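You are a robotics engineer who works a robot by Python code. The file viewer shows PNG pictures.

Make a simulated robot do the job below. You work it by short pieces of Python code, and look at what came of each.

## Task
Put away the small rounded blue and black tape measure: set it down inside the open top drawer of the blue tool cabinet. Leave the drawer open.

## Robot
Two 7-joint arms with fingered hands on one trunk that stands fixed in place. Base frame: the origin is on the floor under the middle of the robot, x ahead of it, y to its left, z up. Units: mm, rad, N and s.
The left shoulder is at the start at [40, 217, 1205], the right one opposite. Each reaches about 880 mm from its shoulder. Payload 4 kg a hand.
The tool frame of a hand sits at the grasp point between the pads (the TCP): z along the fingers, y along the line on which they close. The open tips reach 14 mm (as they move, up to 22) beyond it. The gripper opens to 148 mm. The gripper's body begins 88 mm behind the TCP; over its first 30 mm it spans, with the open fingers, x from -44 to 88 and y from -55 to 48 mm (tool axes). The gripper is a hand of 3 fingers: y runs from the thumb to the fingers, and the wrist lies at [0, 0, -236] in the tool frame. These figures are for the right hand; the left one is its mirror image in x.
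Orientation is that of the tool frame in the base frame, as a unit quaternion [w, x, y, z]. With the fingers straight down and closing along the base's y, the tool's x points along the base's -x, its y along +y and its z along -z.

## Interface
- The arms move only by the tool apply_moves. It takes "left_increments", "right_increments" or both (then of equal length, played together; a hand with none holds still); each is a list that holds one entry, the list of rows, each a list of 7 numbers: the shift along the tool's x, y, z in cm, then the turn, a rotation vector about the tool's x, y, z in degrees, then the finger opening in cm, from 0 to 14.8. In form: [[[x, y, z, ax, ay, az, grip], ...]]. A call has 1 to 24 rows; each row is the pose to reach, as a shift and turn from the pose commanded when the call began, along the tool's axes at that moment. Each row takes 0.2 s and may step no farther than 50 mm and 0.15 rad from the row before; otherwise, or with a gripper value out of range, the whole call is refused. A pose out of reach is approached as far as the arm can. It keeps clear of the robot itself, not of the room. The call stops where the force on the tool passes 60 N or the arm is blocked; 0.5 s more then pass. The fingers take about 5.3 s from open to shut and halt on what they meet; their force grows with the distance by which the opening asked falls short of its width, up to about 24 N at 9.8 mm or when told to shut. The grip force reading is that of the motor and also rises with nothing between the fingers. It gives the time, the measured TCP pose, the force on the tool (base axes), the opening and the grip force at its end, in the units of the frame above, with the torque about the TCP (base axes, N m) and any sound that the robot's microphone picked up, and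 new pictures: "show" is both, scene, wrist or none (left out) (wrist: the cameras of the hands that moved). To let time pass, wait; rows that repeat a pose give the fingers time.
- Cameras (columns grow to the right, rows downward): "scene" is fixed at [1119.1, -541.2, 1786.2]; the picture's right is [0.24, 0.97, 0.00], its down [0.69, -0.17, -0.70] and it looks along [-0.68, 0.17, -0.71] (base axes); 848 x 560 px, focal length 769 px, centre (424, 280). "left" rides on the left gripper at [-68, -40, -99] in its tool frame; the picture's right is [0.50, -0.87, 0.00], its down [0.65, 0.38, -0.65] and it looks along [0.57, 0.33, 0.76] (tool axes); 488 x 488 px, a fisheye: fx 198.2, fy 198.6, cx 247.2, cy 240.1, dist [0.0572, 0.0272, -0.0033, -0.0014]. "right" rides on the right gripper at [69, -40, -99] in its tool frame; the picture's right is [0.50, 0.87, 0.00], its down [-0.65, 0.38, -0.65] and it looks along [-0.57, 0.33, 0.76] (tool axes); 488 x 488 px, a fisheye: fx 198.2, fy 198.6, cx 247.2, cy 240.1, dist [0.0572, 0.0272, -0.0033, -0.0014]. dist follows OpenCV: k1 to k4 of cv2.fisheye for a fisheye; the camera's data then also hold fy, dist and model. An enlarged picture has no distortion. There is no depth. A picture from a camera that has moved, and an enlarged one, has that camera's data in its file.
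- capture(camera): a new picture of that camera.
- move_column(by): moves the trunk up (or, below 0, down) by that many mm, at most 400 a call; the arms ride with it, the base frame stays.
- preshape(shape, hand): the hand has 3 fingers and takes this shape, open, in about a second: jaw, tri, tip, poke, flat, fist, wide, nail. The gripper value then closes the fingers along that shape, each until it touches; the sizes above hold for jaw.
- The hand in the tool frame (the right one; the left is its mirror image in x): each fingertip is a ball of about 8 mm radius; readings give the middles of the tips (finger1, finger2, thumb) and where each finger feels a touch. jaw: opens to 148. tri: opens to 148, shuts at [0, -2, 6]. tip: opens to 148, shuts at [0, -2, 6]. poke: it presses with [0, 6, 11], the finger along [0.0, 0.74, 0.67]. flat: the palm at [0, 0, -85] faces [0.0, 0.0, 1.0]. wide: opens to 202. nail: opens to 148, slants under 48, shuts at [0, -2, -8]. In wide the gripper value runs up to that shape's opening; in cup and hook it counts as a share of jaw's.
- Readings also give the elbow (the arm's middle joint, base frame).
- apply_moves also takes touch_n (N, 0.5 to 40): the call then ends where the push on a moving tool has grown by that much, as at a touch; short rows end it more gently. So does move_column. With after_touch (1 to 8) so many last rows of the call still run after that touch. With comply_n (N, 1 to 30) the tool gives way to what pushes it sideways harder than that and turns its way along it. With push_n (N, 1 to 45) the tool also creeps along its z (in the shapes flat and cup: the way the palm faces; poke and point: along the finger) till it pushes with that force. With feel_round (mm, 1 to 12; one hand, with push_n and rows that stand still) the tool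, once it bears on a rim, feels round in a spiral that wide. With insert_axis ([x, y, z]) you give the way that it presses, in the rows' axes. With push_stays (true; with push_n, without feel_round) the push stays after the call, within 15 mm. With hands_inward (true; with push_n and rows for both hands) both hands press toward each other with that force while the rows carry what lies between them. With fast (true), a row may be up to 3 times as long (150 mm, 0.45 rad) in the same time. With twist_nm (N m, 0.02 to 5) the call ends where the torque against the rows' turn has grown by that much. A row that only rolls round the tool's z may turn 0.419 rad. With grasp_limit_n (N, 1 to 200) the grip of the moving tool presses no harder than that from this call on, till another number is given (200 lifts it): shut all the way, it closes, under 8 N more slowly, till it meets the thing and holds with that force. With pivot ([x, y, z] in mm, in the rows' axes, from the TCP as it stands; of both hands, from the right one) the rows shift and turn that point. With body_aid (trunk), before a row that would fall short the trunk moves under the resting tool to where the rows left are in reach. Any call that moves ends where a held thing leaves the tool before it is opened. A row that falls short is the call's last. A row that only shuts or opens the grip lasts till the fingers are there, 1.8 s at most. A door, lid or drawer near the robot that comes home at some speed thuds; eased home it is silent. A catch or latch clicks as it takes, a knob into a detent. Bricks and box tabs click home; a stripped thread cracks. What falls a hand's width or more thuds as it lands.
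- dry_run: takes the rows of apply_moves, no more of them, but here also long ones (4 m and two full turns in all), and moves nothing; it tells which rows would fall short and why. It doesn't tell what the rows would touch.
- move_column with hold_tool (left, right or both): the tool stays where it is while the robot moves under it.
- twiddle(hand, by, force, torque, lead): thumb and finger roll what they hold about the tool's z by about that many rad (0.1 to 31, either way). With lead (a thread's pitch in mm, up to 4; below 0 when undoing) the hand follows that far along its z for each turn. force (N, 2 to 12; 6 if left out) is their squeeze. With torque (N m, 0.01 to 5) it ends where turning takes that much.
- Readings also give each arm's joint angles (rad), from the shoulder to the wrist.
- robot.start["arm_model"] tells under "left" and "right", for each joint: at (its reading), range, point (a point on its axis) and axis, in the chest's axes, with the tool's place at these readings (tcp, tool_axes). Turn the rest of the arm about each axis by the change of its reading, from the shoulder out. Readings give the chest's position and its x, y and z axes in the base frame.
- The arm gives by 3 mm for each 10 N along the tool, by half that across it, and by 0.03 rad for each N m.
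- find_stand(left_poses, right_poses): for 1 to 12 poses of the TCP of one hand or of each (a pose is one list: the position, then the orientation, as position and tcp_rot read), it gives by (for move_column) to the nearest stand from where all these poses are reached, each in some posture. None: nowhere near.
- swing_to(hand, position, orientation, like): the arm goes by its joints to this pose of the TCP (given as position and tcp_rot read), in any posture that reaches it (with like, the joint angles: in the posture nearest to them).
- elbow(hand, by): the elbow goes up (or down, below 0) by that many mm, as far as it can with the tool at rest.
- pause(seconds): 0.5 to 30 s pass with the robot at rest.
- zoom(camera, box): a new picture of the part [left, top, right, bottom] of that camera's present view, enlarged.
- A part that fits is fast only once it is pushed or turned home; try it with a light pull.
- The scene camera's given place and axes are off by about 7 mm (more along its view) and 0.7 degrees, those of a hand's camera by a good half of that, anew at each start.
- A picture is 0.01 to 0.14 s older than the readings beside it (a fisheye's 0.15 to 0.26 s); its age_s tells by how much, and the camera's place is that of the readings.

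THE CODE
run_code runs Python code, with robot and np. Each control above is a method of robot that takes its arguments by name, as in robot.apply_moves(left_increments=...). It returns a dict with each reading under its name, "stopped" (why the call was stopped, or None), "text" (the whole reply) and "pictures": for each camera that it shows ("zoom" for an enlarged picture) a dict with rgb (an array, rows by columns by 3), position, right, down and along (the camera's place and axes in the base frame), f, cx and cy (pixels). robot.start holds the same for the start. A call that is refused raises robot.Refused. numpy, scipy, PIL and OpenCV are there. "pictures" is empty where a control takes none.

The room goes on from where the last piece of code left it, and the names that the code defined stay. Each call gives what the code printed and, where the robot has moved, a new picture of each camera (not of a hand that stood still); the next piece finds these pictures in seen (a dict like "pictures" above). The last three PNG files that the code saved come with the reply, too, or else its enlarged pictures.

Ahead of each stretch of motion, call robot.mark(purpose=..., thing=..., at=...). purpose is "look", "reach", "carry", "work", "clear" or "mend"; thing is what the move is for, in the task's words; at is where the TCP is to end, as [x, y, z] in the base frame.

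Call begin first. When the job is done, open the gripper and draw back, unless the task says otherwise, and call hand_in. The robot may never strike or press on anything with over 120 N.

Request:
begin()

```text
The code runs in /workdir/runs/start0.
time: 0.0
left_position: [451.7, -46.0, 1232.5]
left_tcp_rot: [0.0, -0.002, 1.0, 0.0]
left_ft_force: [0.3, 0.3, -0.3]
left_wrist_torque: [-0.01, 0.03, 0.01]
left_finger_gap: 148.0
left_finger_force: 0.1
left_shape: jaw
left_fingertips: [[-71.3, 40.9, 6.3], [71.7, 40.9, 6.5], [-0.5, -81.5, 6.0]]
left_joint angles: [2.288, 0.047, -1.801, 1.304, -1.477, 1.958, -1.025]
left_elbow: [318.9, 205.4, 1441.1]
right_position: [165.7, -588.6, 1225.6]
right_tcp_rot: [-0.001, 0.0, 1.0, 0.0]
right_ft_force: [0.3, -0.3, -0.1]
right_wrist_torque: [-0.01, -0.01, -0.02]
right_finger_gap: 148.0
right_finger_force: 0.1
right_shape: jaw
right_fingertips: [[70.9, 40.6, 5.8], [-71.0, 41.4, 6.1], [-0.2, -81.8, 5.8]]
right_joint angles: [2.117, 0.354, 1.026, 1.733, 0.213, 2.225, -1.511]
right_elbow: [317.3, -366.9, 1389.6]
trunk travel left (down, up): [-375.0, 130.0]
chest position: [4.4, -2.4, 1204.4]
chest axes: [[1.0, 0.0004, -0.0039], [-0.0004, 1.0, 0.0019], [0.0039, -0.0019, 1.0]]
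at 0 s; pictures: scene, right, left
```

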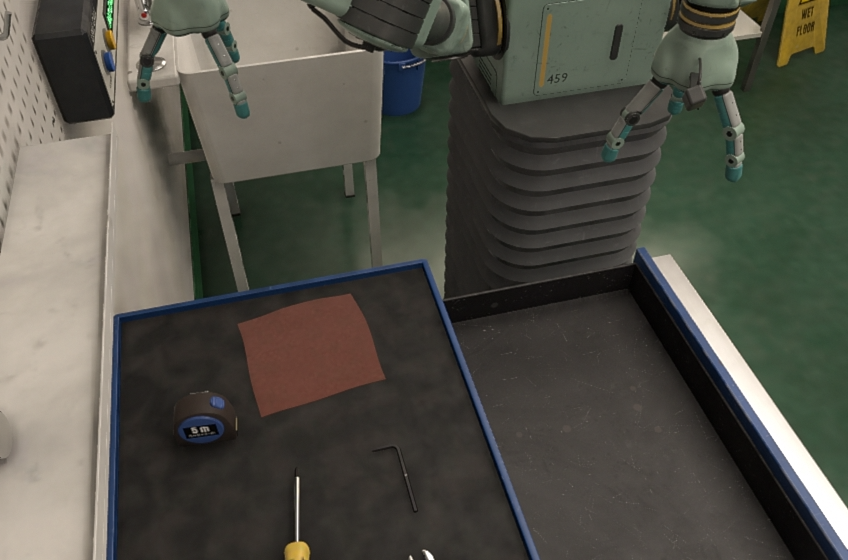

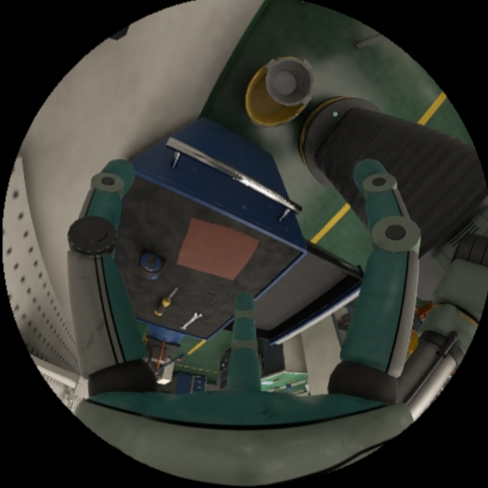

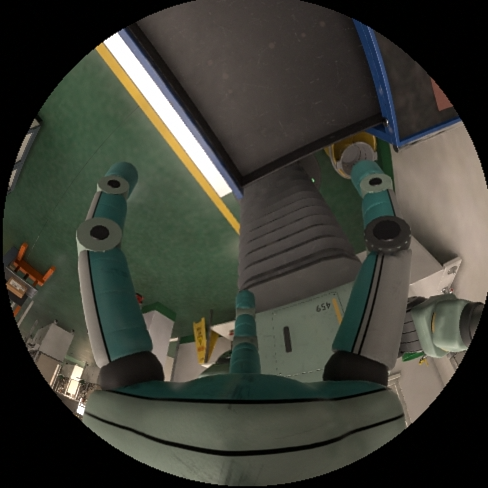

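```python
from PIL import Image
import cv2
S=robot.start
for k,p in S['pictures'].items():
    print(k,{a:b for a,b in p.items() if a!='rgb'})
print(S['arm_model'])
z1=robot.zoom(camera='scene',box=[150,370,270,470])['pictures']['zoom']
z2=robot.zoom(camera='right',box=[120,230,190,300])['pictures']['zoom']
z3=robot.zoom(camera='right',box=[100,140,380,370])['pictures']['zoom']
for z in (z1,z2,z3): print({a:b for a,b in z.items() if a!='rgb'}, z['rgb'].shape)
Image.fromarray(z1['rgb']).save('a.png');Image.fromarray(z2['rgb']).save('b.png');Image.fromarray(z3['rgb']).save('c.png')
```

```text
scene {'position': array([1119.1, -541.2, 1786.2]), 'right': array([0.2431, 0.97  , 0.    ]), 'down': array([ 0.6897, -0.1728, -0.7032]), 'along': array([-0.6821,  0.1709, -0.711 ]), 'f': 769.3, 'cx': 424.0, 'cy': 280.0, 'age_s': 0.118}
right {'position': array([  95.5, -628.2, 1325.2]), 'right': array([-5.004e-01,  8.658e-01, -2.000e-04]), 'down': array([0.6557, 0.3791, 0.653 ]), 'along': array([ 0.5655,  0.3267, -0.7573]), 'f': 198.2, 'cx': 247.2, 'cy': 240.1, 'fy': 198.6, 'dist': array([ 0.0572,  0.0272, -0.0033, -0.0014]), 'model': 'fisheye', 'age_s': 0.2}
left {'position': array([ 519.7,  -85.3, 1333. ]), 'right': array([-4.984e-01, -8.669e-01, -3.000e-04]), 'down': array([-0.6562,  0.3771,  0.6536]), 'along': array([-0.5665,  0.326 , -0.7568]), 'f': 198.2, 'cx': 247.2, 'cy': 240.1, 'fy': 198.6, 'dist': array([ 0.0572,  0.0272, -0.0033, -0.0014]), 'model': 'fisheye', 'age_s': 0.227}
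{'left': {'at': [2.28865, 0.0473, -1.80101, 1.30411, -1.47707, 1.95861, -1.02398], 'range': [[-1.15192, 2.96706], [-0.40143, 2.56563], [-2.56563, 2.56563], [0.03491, 2.51327], [-2.86234, 2.86234], [-2.86234, 2.86234], [-3.00197, 3.00197]], 'point': [[35.3, 148.7, 0.7], [35.3, 218.9, 0.5], [117.5, 224.2, 72.8], [314.8, 207.4, 237.4], [368.5, 134.2, 261.1], [439.6, -40.6, 268.7], [440.0, -40.8, 213.7]], 'axis': [[0.0, -1.0, 0.0019], [-0.6607, 0.0015, 0.7507], [-0.7498, -0.0486, -0.6598], [0.6351, 0.2264, -0.7385], [-0.3763, 0.9256, -0.0399], [0.4448, 0.7428, 0.5005], [-0.0073, 0.004, 1.0]], 'slides': [False, False, False, False, False, False, False], 'tcp': [441.3, -41.6, 33.0], 'tool_axes': [[-1.0, -0.0024, -0.0073], [-0.0024, 1.0, -0.004], [0.0073, -0.004, -1.0]]}, 'right': {'at': [2.11674, 0.3536, 1.02678, 1.73346, 0.21328, 2.2246, -1.51111], 'range': [[-1.15192, 2.96706], [-0.40143, 2.56563], [-2.56563, 2.56563], [0.03491, 2.51327], [-2.86234, 2.86234], [-2.86234, 2.86234], [-3.00197, 3.00197]], 'point': [[35.3, -144.1, 1.2], [35.3, -214.2, 1.4], [123.0, -252.1, 55.2], [311.7, -364.5, 189.3], [275.5, -444.0, 223.5], [153.5, -583.0, 262.1], [153.9, -583.2, 207.1]], 'axis': [[0.0, -1.0, 0.0019], [0.5226, -0.0017, -0.8526], [0.7998, -0.3454, 0.4909], [0.2943, -0.4871, -0.8222], [-0.6458, -0.7356, 0.2047], [0.0552, -0.8665, -0.4962], [0.0067, -0.0042, -1.0]], 'slides': [False, False, False, False, False, False, False], 'tcp': [155.1, -584.0, 26.5], 'tool_axes': [[-1.0, -0.0002, -0.0067], [-0.0001, 1.0, -0.0042], [0.0067, -0.0042, -1.0]]}}
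{'position': array([1119.1, -541.2, 1786.2]), 'right': array([0.2431, 0.97  , 0.    ]), 'down': array([ 0.6897, -0.1728, -0.7032]), 'along': array([-0.6821,  0.1709, -0.711 ]), 'f': 4308.0, 'cx': 1622.4, 'cy': -504.0, 'age_s': 0.118} (560, 848, 3)
{'position': array([  95.5, -628.2, 1325.2]), 'right': array([-5.004e-01,  8.658e-01, -2.000e-04]), 'down': array([0.6557, 0.3791, 0.653 ]), 'along': array([ 0.5655,  0.3267, -0.7573]), 'f': 1092.3, 'cx': 810.6, 'cy': 84.8, 'age_s': 0.2} (488, 488, 3)
{'position': array([  95.5, -628.2, 1325.2]), 'right': array([-5.004e-01,  8.658e-01, -2.000e-04]), 'down': array([0.6557, 0.3791, 0.653 ]), 'along': array([ 0.5655,  0.3267, -0.7573]), 'f': 260.3, 'cx': 260.6, 'cy': 212.5, 'age_s': 0.2} (488, 488, 3)
at 0 s; pictures: a.png, b.png, c.png
```

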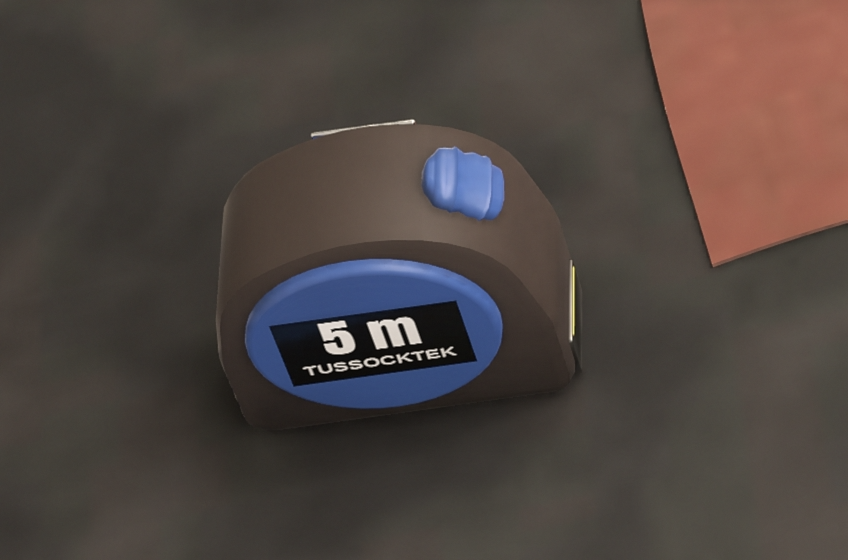

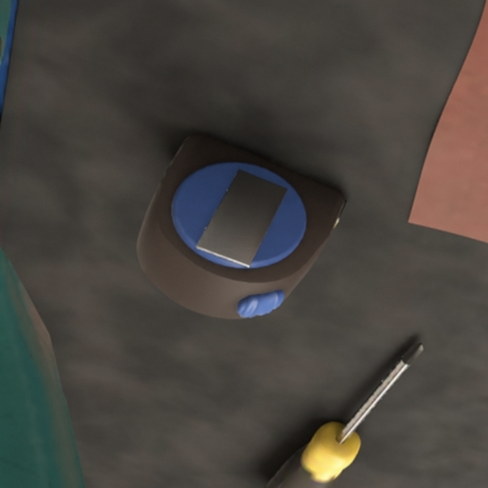

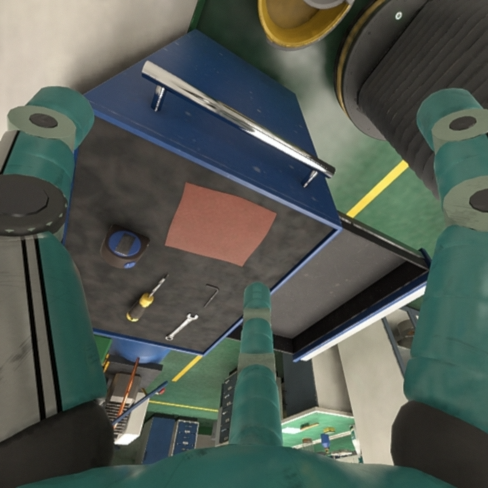

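```python
def ray(p,u,v):
    if p.get('model')=='fisheye':
        K=np.array([[p['f'],0,p['cx']],[0,p['fy'],p['cy']],[0,0,1]])
        x,y=cv2.fisheye.undistortPoints(np.array([[[u,v]]],float),K,np.array(p['dist'],float))[0,0]
    else:
        x=(u-p['cx'])/p['f'];y=(v-p['cy'])/p['f']
    d=np.array(p['right'])*x+np.array(p['down'])*y+np.array(p['along'])
    return np.array(p['position'],float),d/np.linalg.norm(d)
def tri(*rs):
    A=np.zeros((3,3));b=np.zeros(3)
    for o,d in rs:
        M=np.eye(3)-np.outer(d,d);A+=M;b+=M@o
    X=np.linalg.solve(A,b)
    return X.round(1),[round(float(np.linalg.norm(np.cross(X-o,d))),1) for o,d in rs]
def onz(r,z):
    o,d=r;return (o+d*(z-o[2])/d[2]).round(1)
def proj(p,X):
    d=np.array(X,float)-p['position'];c=np.array([d@p['right'],d@p['down'],d@p['along']])
    if p.get('model')=='fisheye':
        K=np.array([[p['f'],0,p['cx']],[0,p['fy'],p['cy']],[0,0,1]])
        return cv2.fisheye.projectPoints(c.reshape(1,1,3),np.zeros(3),np.zeros(3),K,np.array(p['dist'],float))[0][0,0]
    return np.array([p['cx']+p['f']*c[0]/c[2],p['cy']+p['f']*c[1]/c[2]])
sc=S['pictures']['scene'];rc=S['pictures']['right'];lc=S['pictures']['left']
print('paper corner',tri(ray(z1,714,266),ray(z2,409,222)))
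print('paper',tri(ray(sc,238,324),ray(z3,186,183)))
print('paper',tri(ray(sc,351,294),ray(z3,277,213)))
print('paper',tri(ray(sc,385,378),ray(z3,243,266)))
print('sd tip',tri(ray(sc,296,468),ray(z2,421,345)))
print('button',tri(ray(z1,463,180),ray(z2,261,305)))
print('clip top L',tri(ray(z1,312,134),ray(z2,197,248)))
print('clip top R',tri(ray(z1,414,121),ray(z2,249,266)))
print('cab corner',tri(ray(sc,426,262),ray(z3,340,228),ray(lc,397,146)))
print('drawer corner',tri(ray(sc,640,250),ray(z3,424,251),ray(lc,238,196)))
z4=robot.zoom(camera='scene',box=[400,220,720,420])['pictures']['zoom']
z5=robot.zoom(camera='left',box=[190,60,420,230])['pictures']['zoom']
z6=robot.zoom(camera='right',box=[240,220,380,360])['pictures']['zoom']
Image.fromarray(z4['rgb']).save('a.png');Image.fromarray(z5['rgb']).save('b.png');Image.fromarray(z6['rgb']).save('c.png')
```

```text
paper corner (array([ 527.3, -601.5,  974.9]), [2.3, 2.3])
paper (array([ 362.4, -616.9,  976. ]), [3.6, 3.6])
paper (array([ 342.7, -454.3,  976.1]), [2.3, 2.3])
paper (array([ 505.1, -437.9,  977.3]), [2.7, 2.7])
sd tip (array([ 612.7, -568.6,  979.6]), [2.5, 2.5])
button (array([ 536.6, -645.9, 1035. ]), [2.6, 2.6])
clip top L (array([ 515. , -676.7, 1032.7]), [2.8, 2.8])
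clip top R (array([ 516.4, -655.8, 1032.4]), [2.5, 2.5])
cab corner (array([ 311.4, -327.1,  972.2]), [10.1, 5.4, 10.4])
drawer corner (array([322. ,  30.9, 893.8]), [28.8, 34.5, 21.2])
at 0 s; pictures: a.png, b.png, c.png
```

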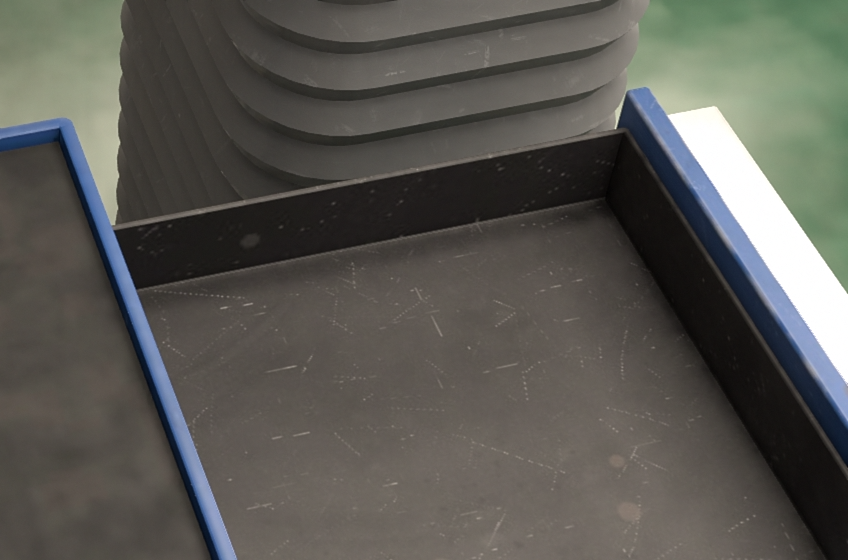

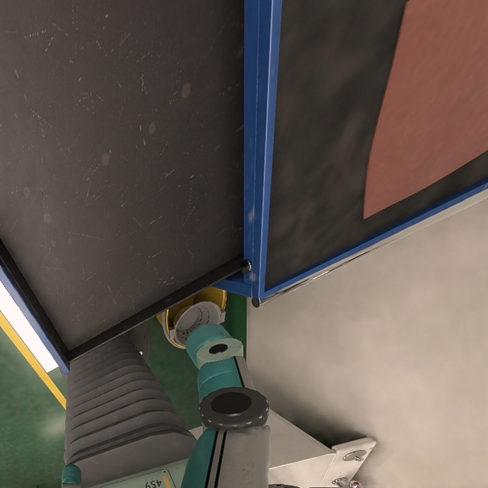

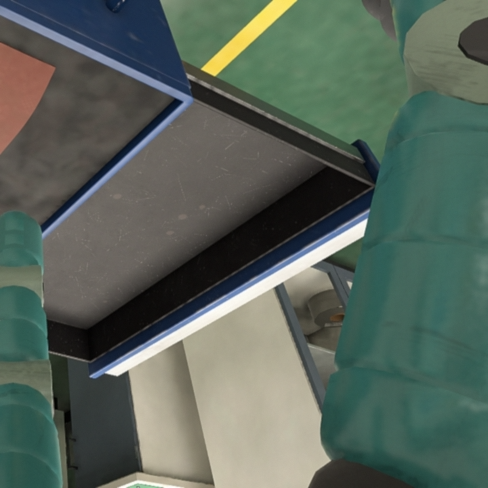

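```python
print('floor corner',tri(ray(z4,606,198),ray(z6,327,166)))
print('top inner corner',tri(ray(z4,625,131),ray(z6,372,184)))
print('cab corner',tri(ray(z4,66,121),ray(z6,189,99),ray(z5,262,297)))
print('cab corner',tri(ray(z4,66,121),ray(z6,189,99)))
print('paper',tri(ray(sc,351,294),ray(z3,277,213),ray(z5,364,219)))
z7=robot.zoom(camera='left',box=[150,0,370,200])['pictures']['zoom']
z8=robot.zoom(camera='scene',box=[450,280,848,560])['pictures']['zoom']
def enh(a,g=2.0): return Image.fromarray(np.clip(a.astype(float)*g,0,255).astype('uint8'))
enh(z7['rgb']).resize((976,976),Image.BICUBIC).save('a.png');enh(z8['rgb']).save('b.png');enh(z6['rgb'],1.6).resize((976,976),Image.BICUBIC).save('c.png')
```

```text
floor corner (array([371. , -20.1, 894.6]), [7.7, 7.7])
top inner corner (array([3.456e+02, 3.000e-01, 9.277e+02]), [2.9, 2.9])
cab corner (array([ 311.1, -329. ,  975.7]), [10.3, 4.3, 10.1])
cab corner (array([ 309.9, -336.9,  985.4]), [0.3, 0.3])
paper (array([ 344.9, -449.1,  966.6]), [10.0, 3.7, 9.7])
at 0 s; pictures: a.png, b.png, c.png
```

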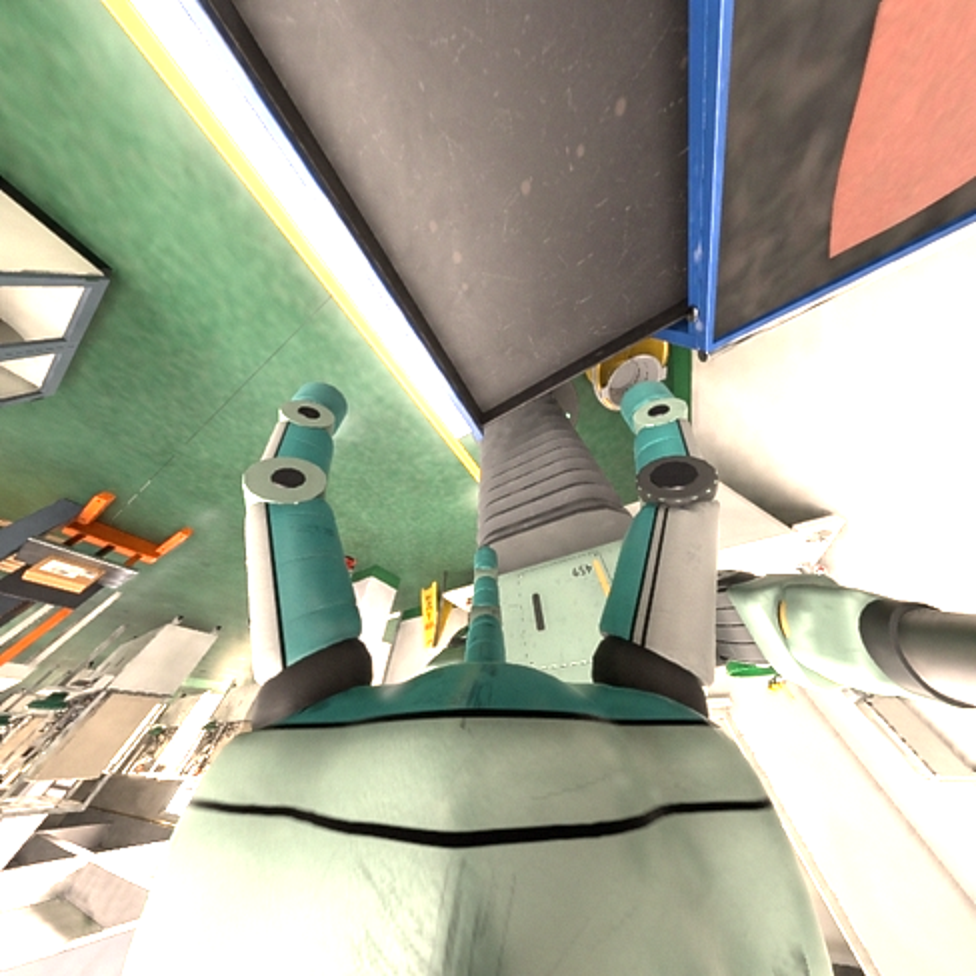

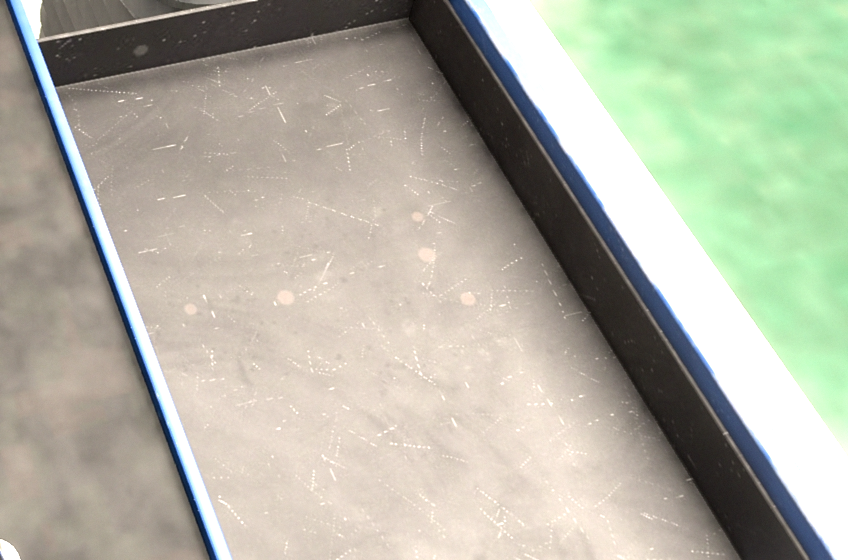

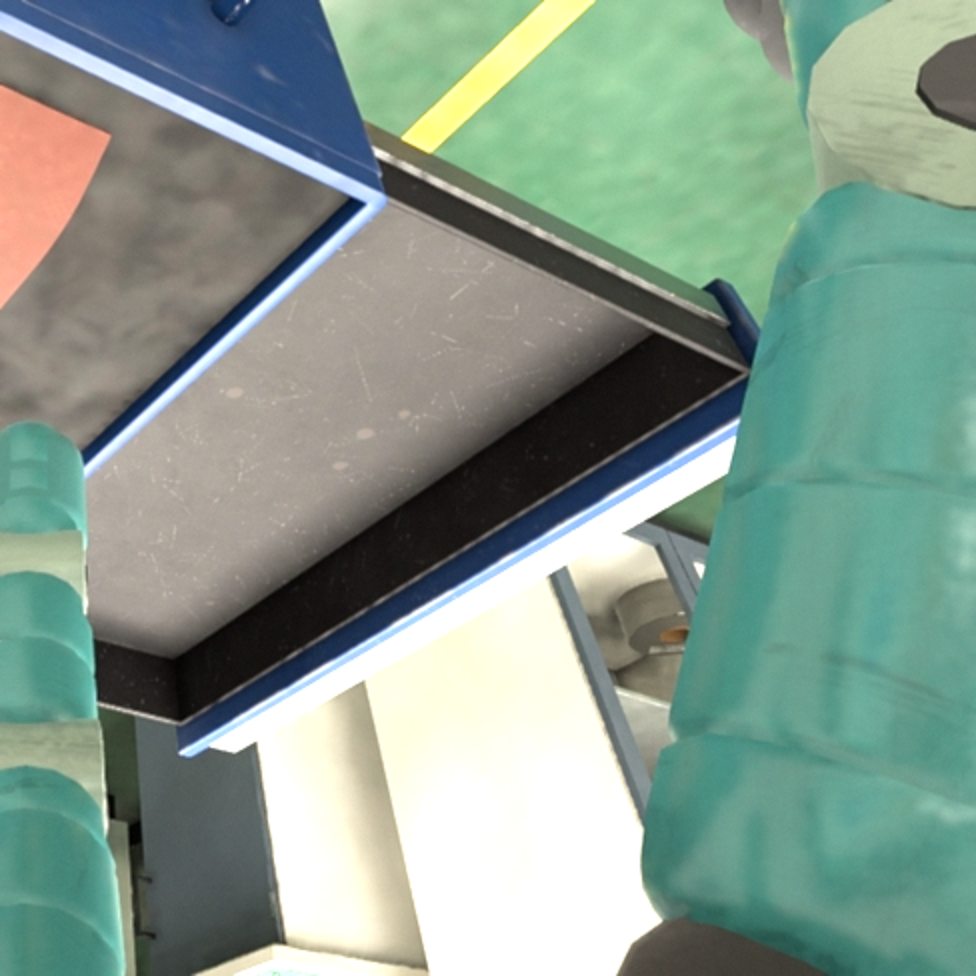

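```python
for a,b in [((286,298),(236,393)),((418,216),(404,414)),((427,255),(365,434)),((468,299),(339,466))]:
    X,e=tri(ray(z8,*a),ray(z6,b[0]/2,b[1]/2));print(X,e,proj(z7,X)*2)
for z in (860,870,880,890):
    print(z,onz(ray(z4,606,198),z),onz(ray(z6,327,166),z),onz(ray(z6,88,329),z))
print('far top corner',onz(ray(z6,90,361),930))
print('cab edge',onz(ray(sc,426,262),985),onz(ray(sc,537,558),985),onz(ray(sc,115,316),985),onz(ray(sc,108,558),985))
print('drawer front',onz(ray(z4,630,92),950),onz(ray(z8,800,558),950))
# tape
print('base front L/R',onz(ray(z1,252,429),975),onz(ray(z1,572,384),975))
print('base back L/R',onz(ray(z2,188,136),975),onz(ray(z2,346,192),975))
for n,uv in dict(lTL=(270,326),lTR=(457,301),lBL=(294,386),lBR=(477,360),discL=(246,340),discR=(502,325),discT=(372,259),discB=(380,408),top=(400,240)).items():
    o,d=ray(z1,*uv); print(n,[(o+d*(x-o[0])/d[0]).round(1) for x in (550,555,560)])
enh(robot.zoom(camera='scene',box=[165,380,250,455])['pictures']['zoom']['rgb'],2).save('a.png')
z9=robot.zoom(camera='right',box=[132,244,172,284])['pictures']['zoom']
enh(z9['rgb'],2).resize((976,976),Image.BICUBIC).save('b.png')
```

```text
[ 575.4 -197.6  871.5] [0.5, 0.5] [544.05921324 179.48907078]
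[534.4 -79.8 873.3] [1.0, 1.0] [479.62820233 282.22512004]
[567.3 -87.6 872.9] [0.5, 0.5] [472.26613981 251.23986888]
[608.9 -76.4 873. ] [0.9, 0.9] [448.18838592 218.08850753]
860 [334.5   8.6 860. ] [392.4  15.5 860. ] [961.4  19.8 860. ]
870 [343.    2.6 870. ] [386.    1.7 870. ] [942.8   5.8 870. ]
880 [351.5  -3.3 880. ] [379.6 -12.2 880. ] [924.2  -8.1 880. ]
890 [359.9  -9.2 890. ] [373.2 -26.  890. ] [905.6 -22.  890. ]
far top corner [ 9.37e+02 -5.00e-01  9.30e+02]
cab edge [ 314.4 -336.5  985. ] [ 789.4 -332.9  985. ] [ 314.1 -785.5  985. ] [ 676.9 -781.9  985. ]
drawer front [332.4   6.7 950. ] [854.6 -10.9 950. ]
base front L/R [ 545.9 -705.7  975. ] [ 551.2 -637.1  975. ]
base back L/R [ 520.4 -700.   975. ] [ 521.3 -630.4  975. ]
lTL [array([ 550. , -693. , 1016.1]), array([ 555. , -691.7, 1022.9]), array([ 560. , -690.4, 1029.6])]
lTR [array([ 550. , -655. , 1011.7]), array([ 555. , -654. , 1018.5]), array([ 560. , -653. , 1025.3])]
lBL [array([ 550. , -693. ,  993.3]), array([ 555. , -691.6, 1000.2]), array([ 560. , -690.3, 1007.2])]
lBR [array([ 550. , -655. ,  989.2]), array([ 555. , -654. ,  996.2]), array([ 560. , -653. , 1003.2])]
discL [array([ 550. , -698.7, 1012.9]), array([ 555. , -697.3, 1019.7]), array([ 560. , -695.9, 1026.5])]
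discR [array([ 550. , -647.7, 1000. ]), array([ 555. , -646.7, 1006.9]), array([ 560. , -645.8, 1013.8])]
discT [array([ 550. , -668.7, 1032. ]), array([ 555. , -667.6, 1038.7]), array([ 560. , -666.5, 1045.3])]
discB [array([ 550. , -677.7,  979. ]), array([ 555. , -676.5,  986. ]), array([ 560. , -675.3,  993.1])]
top [array([ 550. , -662. , 1036.6]), array([ 555. , -661. , 1043.2]), array([ 560. , -659.9, 1049.7])]
at 0 s; pictures: a.png, b.png
```

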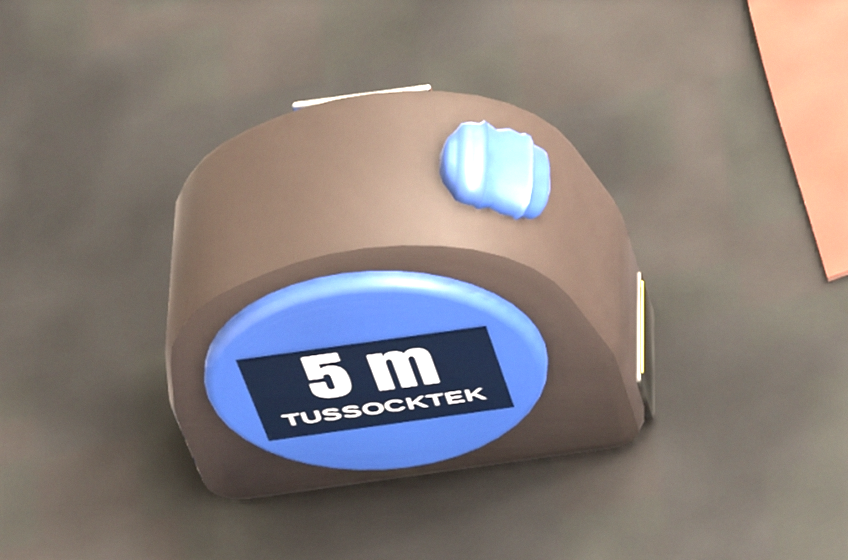

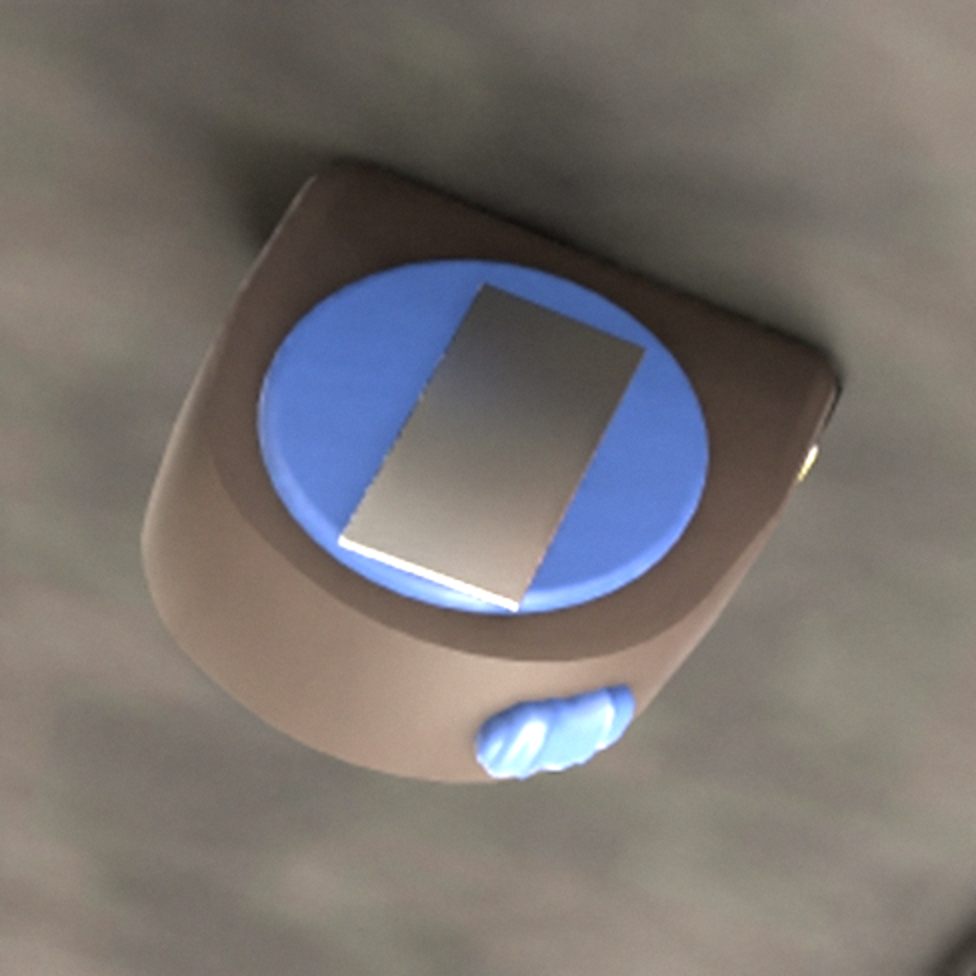

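```python
from scipy.spatial.transform import Rotation as Rot, Slerp
def q2R(q): return Rot.from_quat([q[1],q[2],q[3],q[0]])
def R2q(R): q=R.as_quat(); return [q[3],q[0],q[1],q[2]]
Rdown=q2R([0,0,1,0])
def ori(lean,yaw): return Rot.from_euler('z',yaw,degrees=True)*Rot.from_euler('x',-lean,degrees=True)*Rdown
def row(p0,R0,p,R,g):
    return list(map(float,list(R0.inv().apply(np.array(p,float)-p0)/10)+list((R0.inv()*R).as_rotvec(degrees=True))+[g]))
p0=np.array(S['right_position']);R0=q2R(S['right_tcp_rot'])
print(ori(20,0).as_matrix().round(2))
for lean in (0,15,20,25,30):
    r=robot.dry_run(right_increments=[[row(p0,R0,[535,-660,1090],ori(lean,-3),9),row(p0,R0,[535,-676,1020],ori(lean,-3),9)]])
    print(lean,r['text'])
for z in (900,1000,1100,1200,1300): print(z,onz(ray(sc,108,135),z),onz(ray(sc,94,558),z),onz(ray(sc,22,147),z))
print('floor-wall',onz(ray(sc,195,295),0),onz(ray(rc,202,115),0),onz(ray(rc,265,5),0))
Image.fromarray(robot.zoom(camera='scene',box=[0,0,300,300])['pictures']['zoom']['rgb']).save('a.png')
Image.fromarray(rc['rgb']).resize((976,976),Image.BICUBIC).save('b.png')
```

```text
[[-1.    0.    0.  ]
 [ 0.    0.94 -0.34]
 [-0.   -0.34 -0.94]]
0 right hand would fall short: row 1, 2 (row 1: the arm is stretched; short by 38.0 mm and 0.0 rad; no clear posture reaches the last pose from here; it does with the tool turned by [-0.035, -0.524, 0.0] rad about the base axes; with body_aid the robot looks for a place from which the rows are in reach)
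right fingertips at the last pose, as now bent (base frame): [[464.0, -630.0, 1017.0], [606.0, -638.0, 1017.0], [529.0, -757.0, 1017.0]]
15 every row is in reach
right fingertips at the last pose, as now bent (base frame): [[464.0, -633.0, 1006.0], [606.0, -641.0, 1007.0], [529.0, -756.0, 1038.0]]
20 every row is in reach
right fingertips at the last pose, as now bent (base frame): [[464.0, -635.0, 1003.0], [606.0, -642.0, 1003.0], [529.0, -754.0, 1045.0]]
25 every row is in reach
right fingertips at the last pose, as now bent (base frame): [[464.0, -637.0, 1000.0], [606.0, -644.0, 1000.0], [529.0, -752.0, 1052.0]]
30 every row is in reach
right fingertips at the last pose, as now bent (base frame): [[464.0, -639.0, 997.0], [606.0, -646.0, 997.0], [529.0, -749.0, 1059.0]]
900 [-278.  -839.9  900. ] [ 625.9 -823.7  900. ] [ -276.7 -1001.4   900. ]
1000 [-120.4 -806.2 1000. ] [ 681.5 -791.8 1000. ] [-119.2 -949.5 1000. ]
1100 [  37.3 -772.5 1100. ] [ 737.2 -759.9 1100. ] [  38.3 -897.6 1100. ]
1200 [ 194.9 -738.8 1200. ] [ 792.8 -728.1 1200. ] [ 195.8 -845.6 1200. ]
1300 [ 352.6 -705.1 1300. ] [ 848.5 -696.2 1300. ] [ 353.3 -793.7 1300. ]
floor-wall [-707.3 -840.     0. ] [ 339.4 -811.6    0. ] [-397.  -803.2    0. ]
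at 0 s; pictures: scene, a.png, b.png
```

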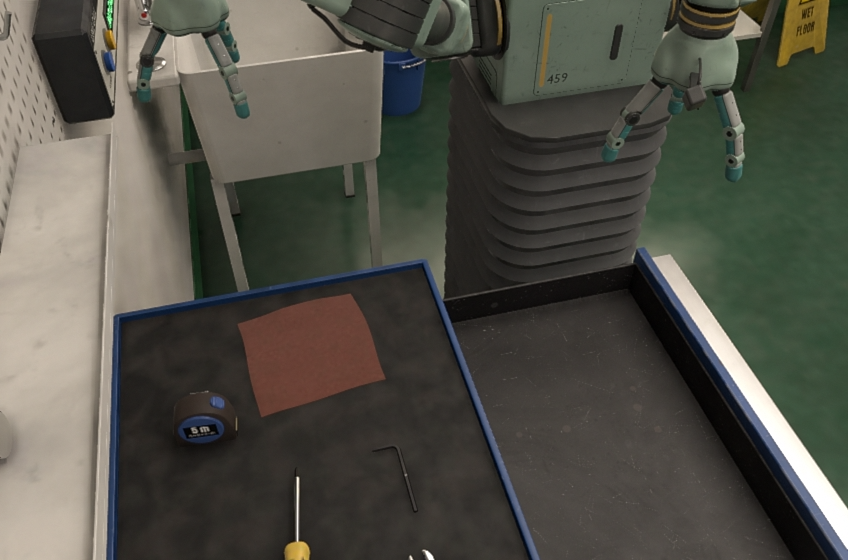

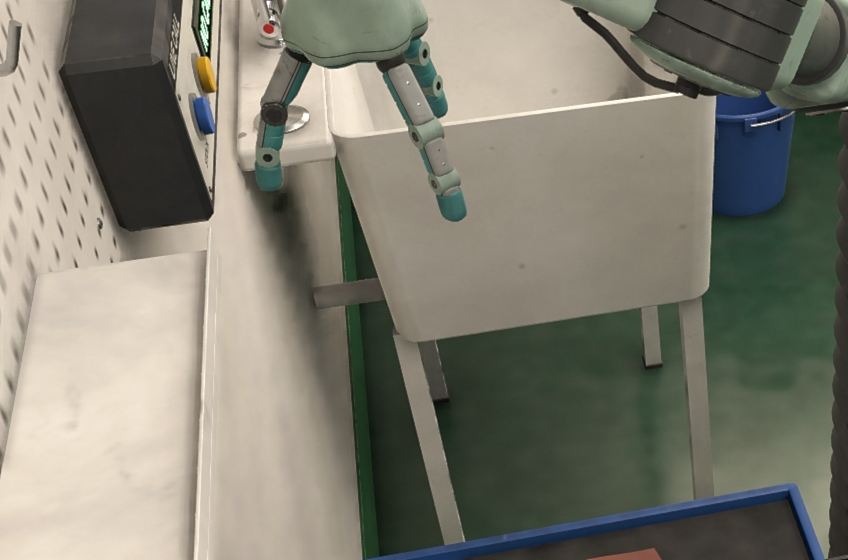

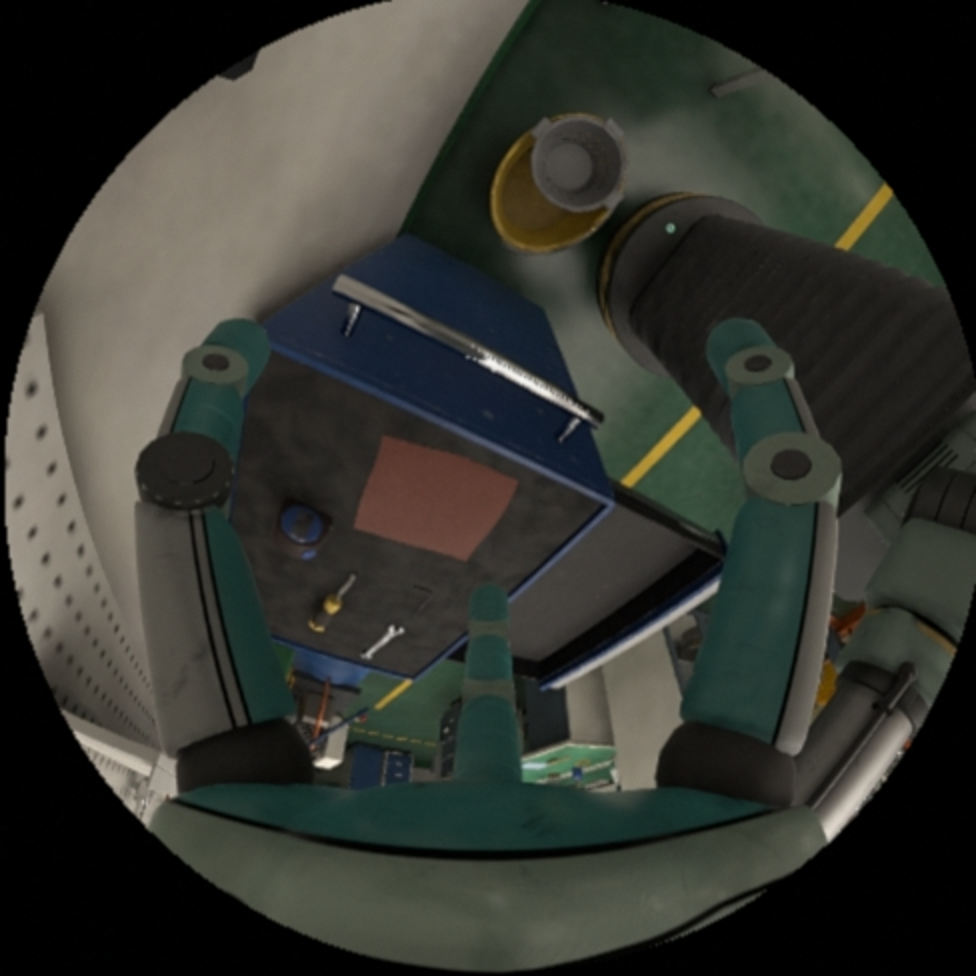

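```python
print(tri(ray(sc,22,147),ray(rc,32,352)))
for X in ([320,-712,1280],[320,-805,1280],[830,-703,1280],[535,-750,1250],[535,-750,1100]): print(X,proj(rc,X))
im=Image.fromarray(rc['rgb']).crop((0,290,140,430)).resize((980,980),Image.BICUBIC);im.save('a.png')
Image.fromarray(lc['rgb']).crop((330,230,488,400)).resize((948,1020),Image.BICUBIC).save('b.png')
for X in ([320,-712,1280],[320,-805,1280],[830,-703,1280]): print(X,proj(lc,X))
```

```text
(array([ 399. , -768.6, 1314.6]), [16.9, 16.9])
[320, -712, 1280] [ 55.41846206 329.40542205]
[320, -805, 1280] [-16.56536753 290.5529433 ]
[830, -703, 1280] [101.76929358 382.93962601]
[535, -750, 1250] [ 72.04089023 344.15664836]
[535, -750, 1100] [103.25151848 282.19663422]
[320, -712, 1280] [-97.41994275 315.265272  ]
[320, -805, 1280] [-86.54222442 320.99190797]
[830, -703, 1280] [102.51464886 419.47017519]
at 0 s; pictures: a.png, b.png
```

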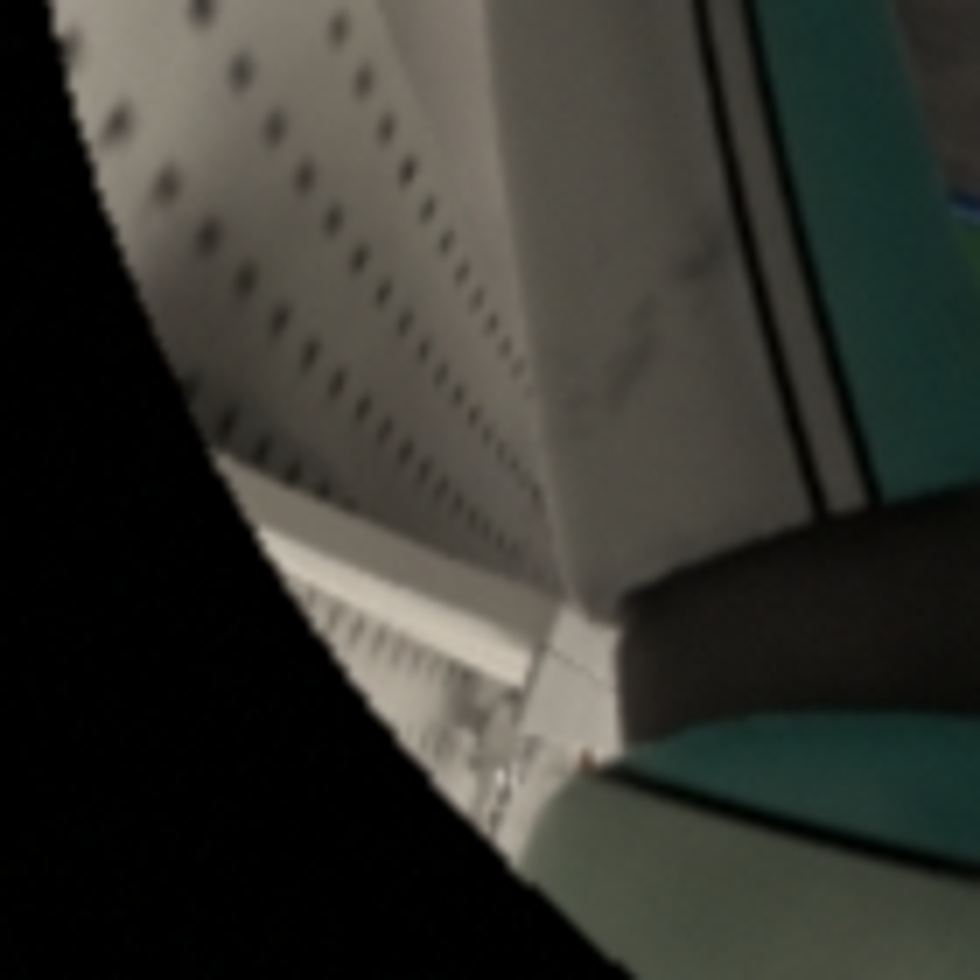

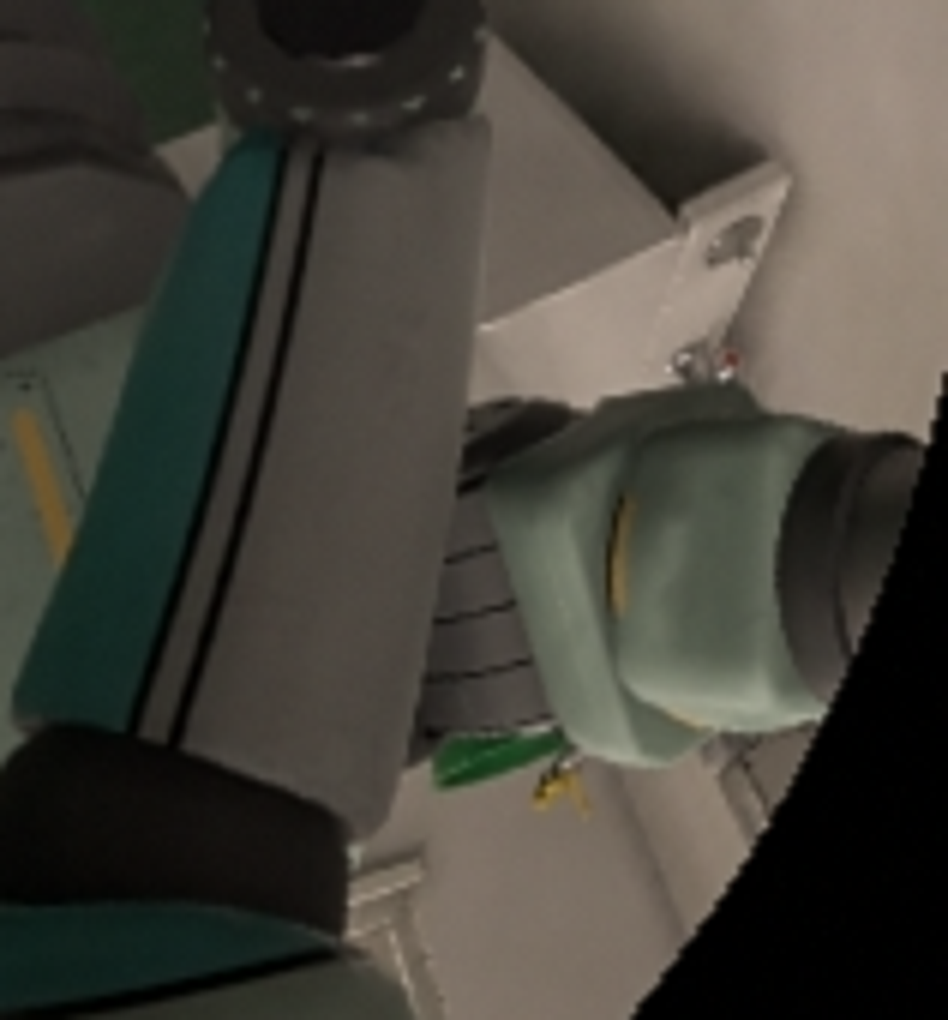

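```python
cmd_p,cmd_R,cmd_g=p0.copy(),R0,14.8
def show(r):
    for k in ('stopped','right_position','right_tcp_rot','right_ft_force','right_wrist_torque','right_finger_gap','right_finger_force','right_fingertips','right_elbow'): print(k,r.get(k))
def line(pa,Ra,ga,pb,Rb,gb,n,gfrac=1.0):
    sl=Slerp([0,1],Rot.concatenate([Ra,Rb]));out=[]
    for i in range(1,n+1):
        t=i/n;s=3*t*t-2*t**3
        out.append((pa+(np.array(pb)-pa)*s,sl(s),ga+(gb-ga)*min(1,t/gfrac)))
    return out
Rg=ori(20,-3)
pg=np.array([535,-676.4,1021.])
pre=pg-Rg.apply([0,0,75])
path=line(cmd_p,cmd_R,cmd_g,pre,Rg,8.4,14,0.85)
rows=[row(cmd_p,cmd_R,*w) for w in path]
d=robot.dry_run(right_increments=[rows]);print(d['text'])
if 'every row is in reach' in d['text']:
    robot.mark(purpose='reach',thing='tape measure',at=pg.tolist())
    r=robot.apply_moves(right_increments=[rows]);print(r['text'])
    cmd_p,cmd_R,cmd_g=path[-1];print(cmd_p,R2q(cmd_R))
```

```text
every row is in reach
right fingertips at the last pose, as now bent (base frame): [[465.0, -610.0, 1074.0], [607.0, -617.0, 1075.0], [530.0, -729.0, 1117.0]]
time: 3.5
left_position: [451.6, -45.8, 1232.5]
left_tcp_rot: [-0.001, -0.002, 1.0, 0.0]
left_ft_force: [0.3, -0.2, -0.4]
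left_wrist_torque: [0.03, 0.0, 0.0]
left_finger_gap: 148.0
left_finger_force: 0.1
left_shape: jaw
left_fingertips: [[-71.3, 40.9, 6.3], [71.7, 40.9, 6.5], [-0.5, -81.5, 6.0]]
left_joint angles: [2.292, 0.049, -1.799, 1.307, -1.477, 1.96, -1.021]
left_elbow: [322.3, 205.4, 1442.3]
right_position: [537.8, -651.2, 1092.0]
right_tcp_rot: [-0.004, 0.029, 0.985, -0.169]
right_ft_force: [0.8, -0.7, 0.2]
right_wrist_torque: [-0.01, 0.0, 0.02]
right_finger_gap: 83.1
right_finger_force: 0.1
right_shape: jaw
right_fingertips: [[43.0, 24.4, 6.1], [-43.6, 25.2, 5.5], [-0.2, -50.6, 6.0]]
right_joint angles: [1.48, 0.415, 0.681, 0.778, 1.323, 2.29, -0.218]
right_elbow: [369.2, -379.5, 1197.1]
right joints allow a turn about the tool's z of: [3.142, -2.967]
trunk travel left (down, up): [-375.0, 130.0]
chest position: [5.4, -2.3, 1204.1]
chest axes: [[1.0, 0.0, -0.0049], [0.0, 1.0, 0.0019], [0.0049, -0.0019, 1.0]]
[ 536.34249634 -650.78364375 1091.47694656] [np.float64(-0.004545579370543609), np.float64(0.025779261643793277), np.float64(0.9844702839913732), np.float64(-0.1735886727734039)]
at 4 s; pictures: scene, right
```

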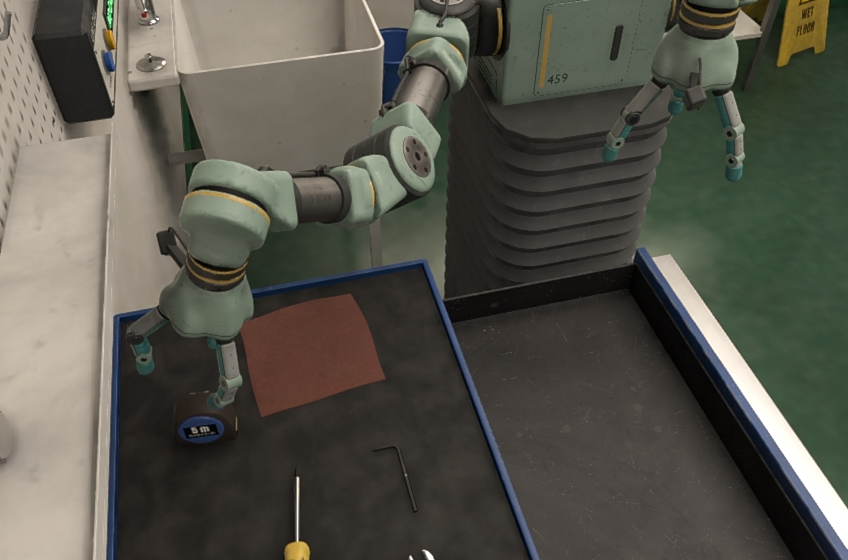

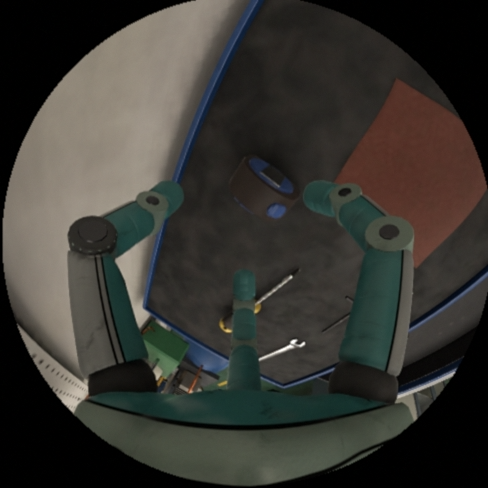

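```python
w1=robot.zoom(camera='right',box=[215,135,315,235])['pictures']['zoom']
w2=robot.zoom(camera='scene',box=[110,320,280,460])['pictures']['zoom']
w3=robot.capture(camera='right')['pictures']['right']
print({a:b for a,b in w1.items() if a!='rgb'})
enh(w1['rgb'],1.8).resize((976,976),Image.BICUBIC).save('a.png');enh(w2['rgb'],1.5).save('b.png');enh(w3['rgb'],1.5).resize((976,976),Image.BICUBIC).save('c.png')
```

```text
{'position': array([ 469. , -651. , 1199.6]), 'right': array([-0.4529,  0.8427, -0.2912]), 'down': array([0.6856, 0.5379, 0.4905]), 'along': array([ 0.5701,  0.0225, -0.8214]), 'f': 860.5, 'cx': 155.2, 'cy': 509.9, 'age_s': 0.205}
at 4 s; pictures: a.png, b.png, c.png
```

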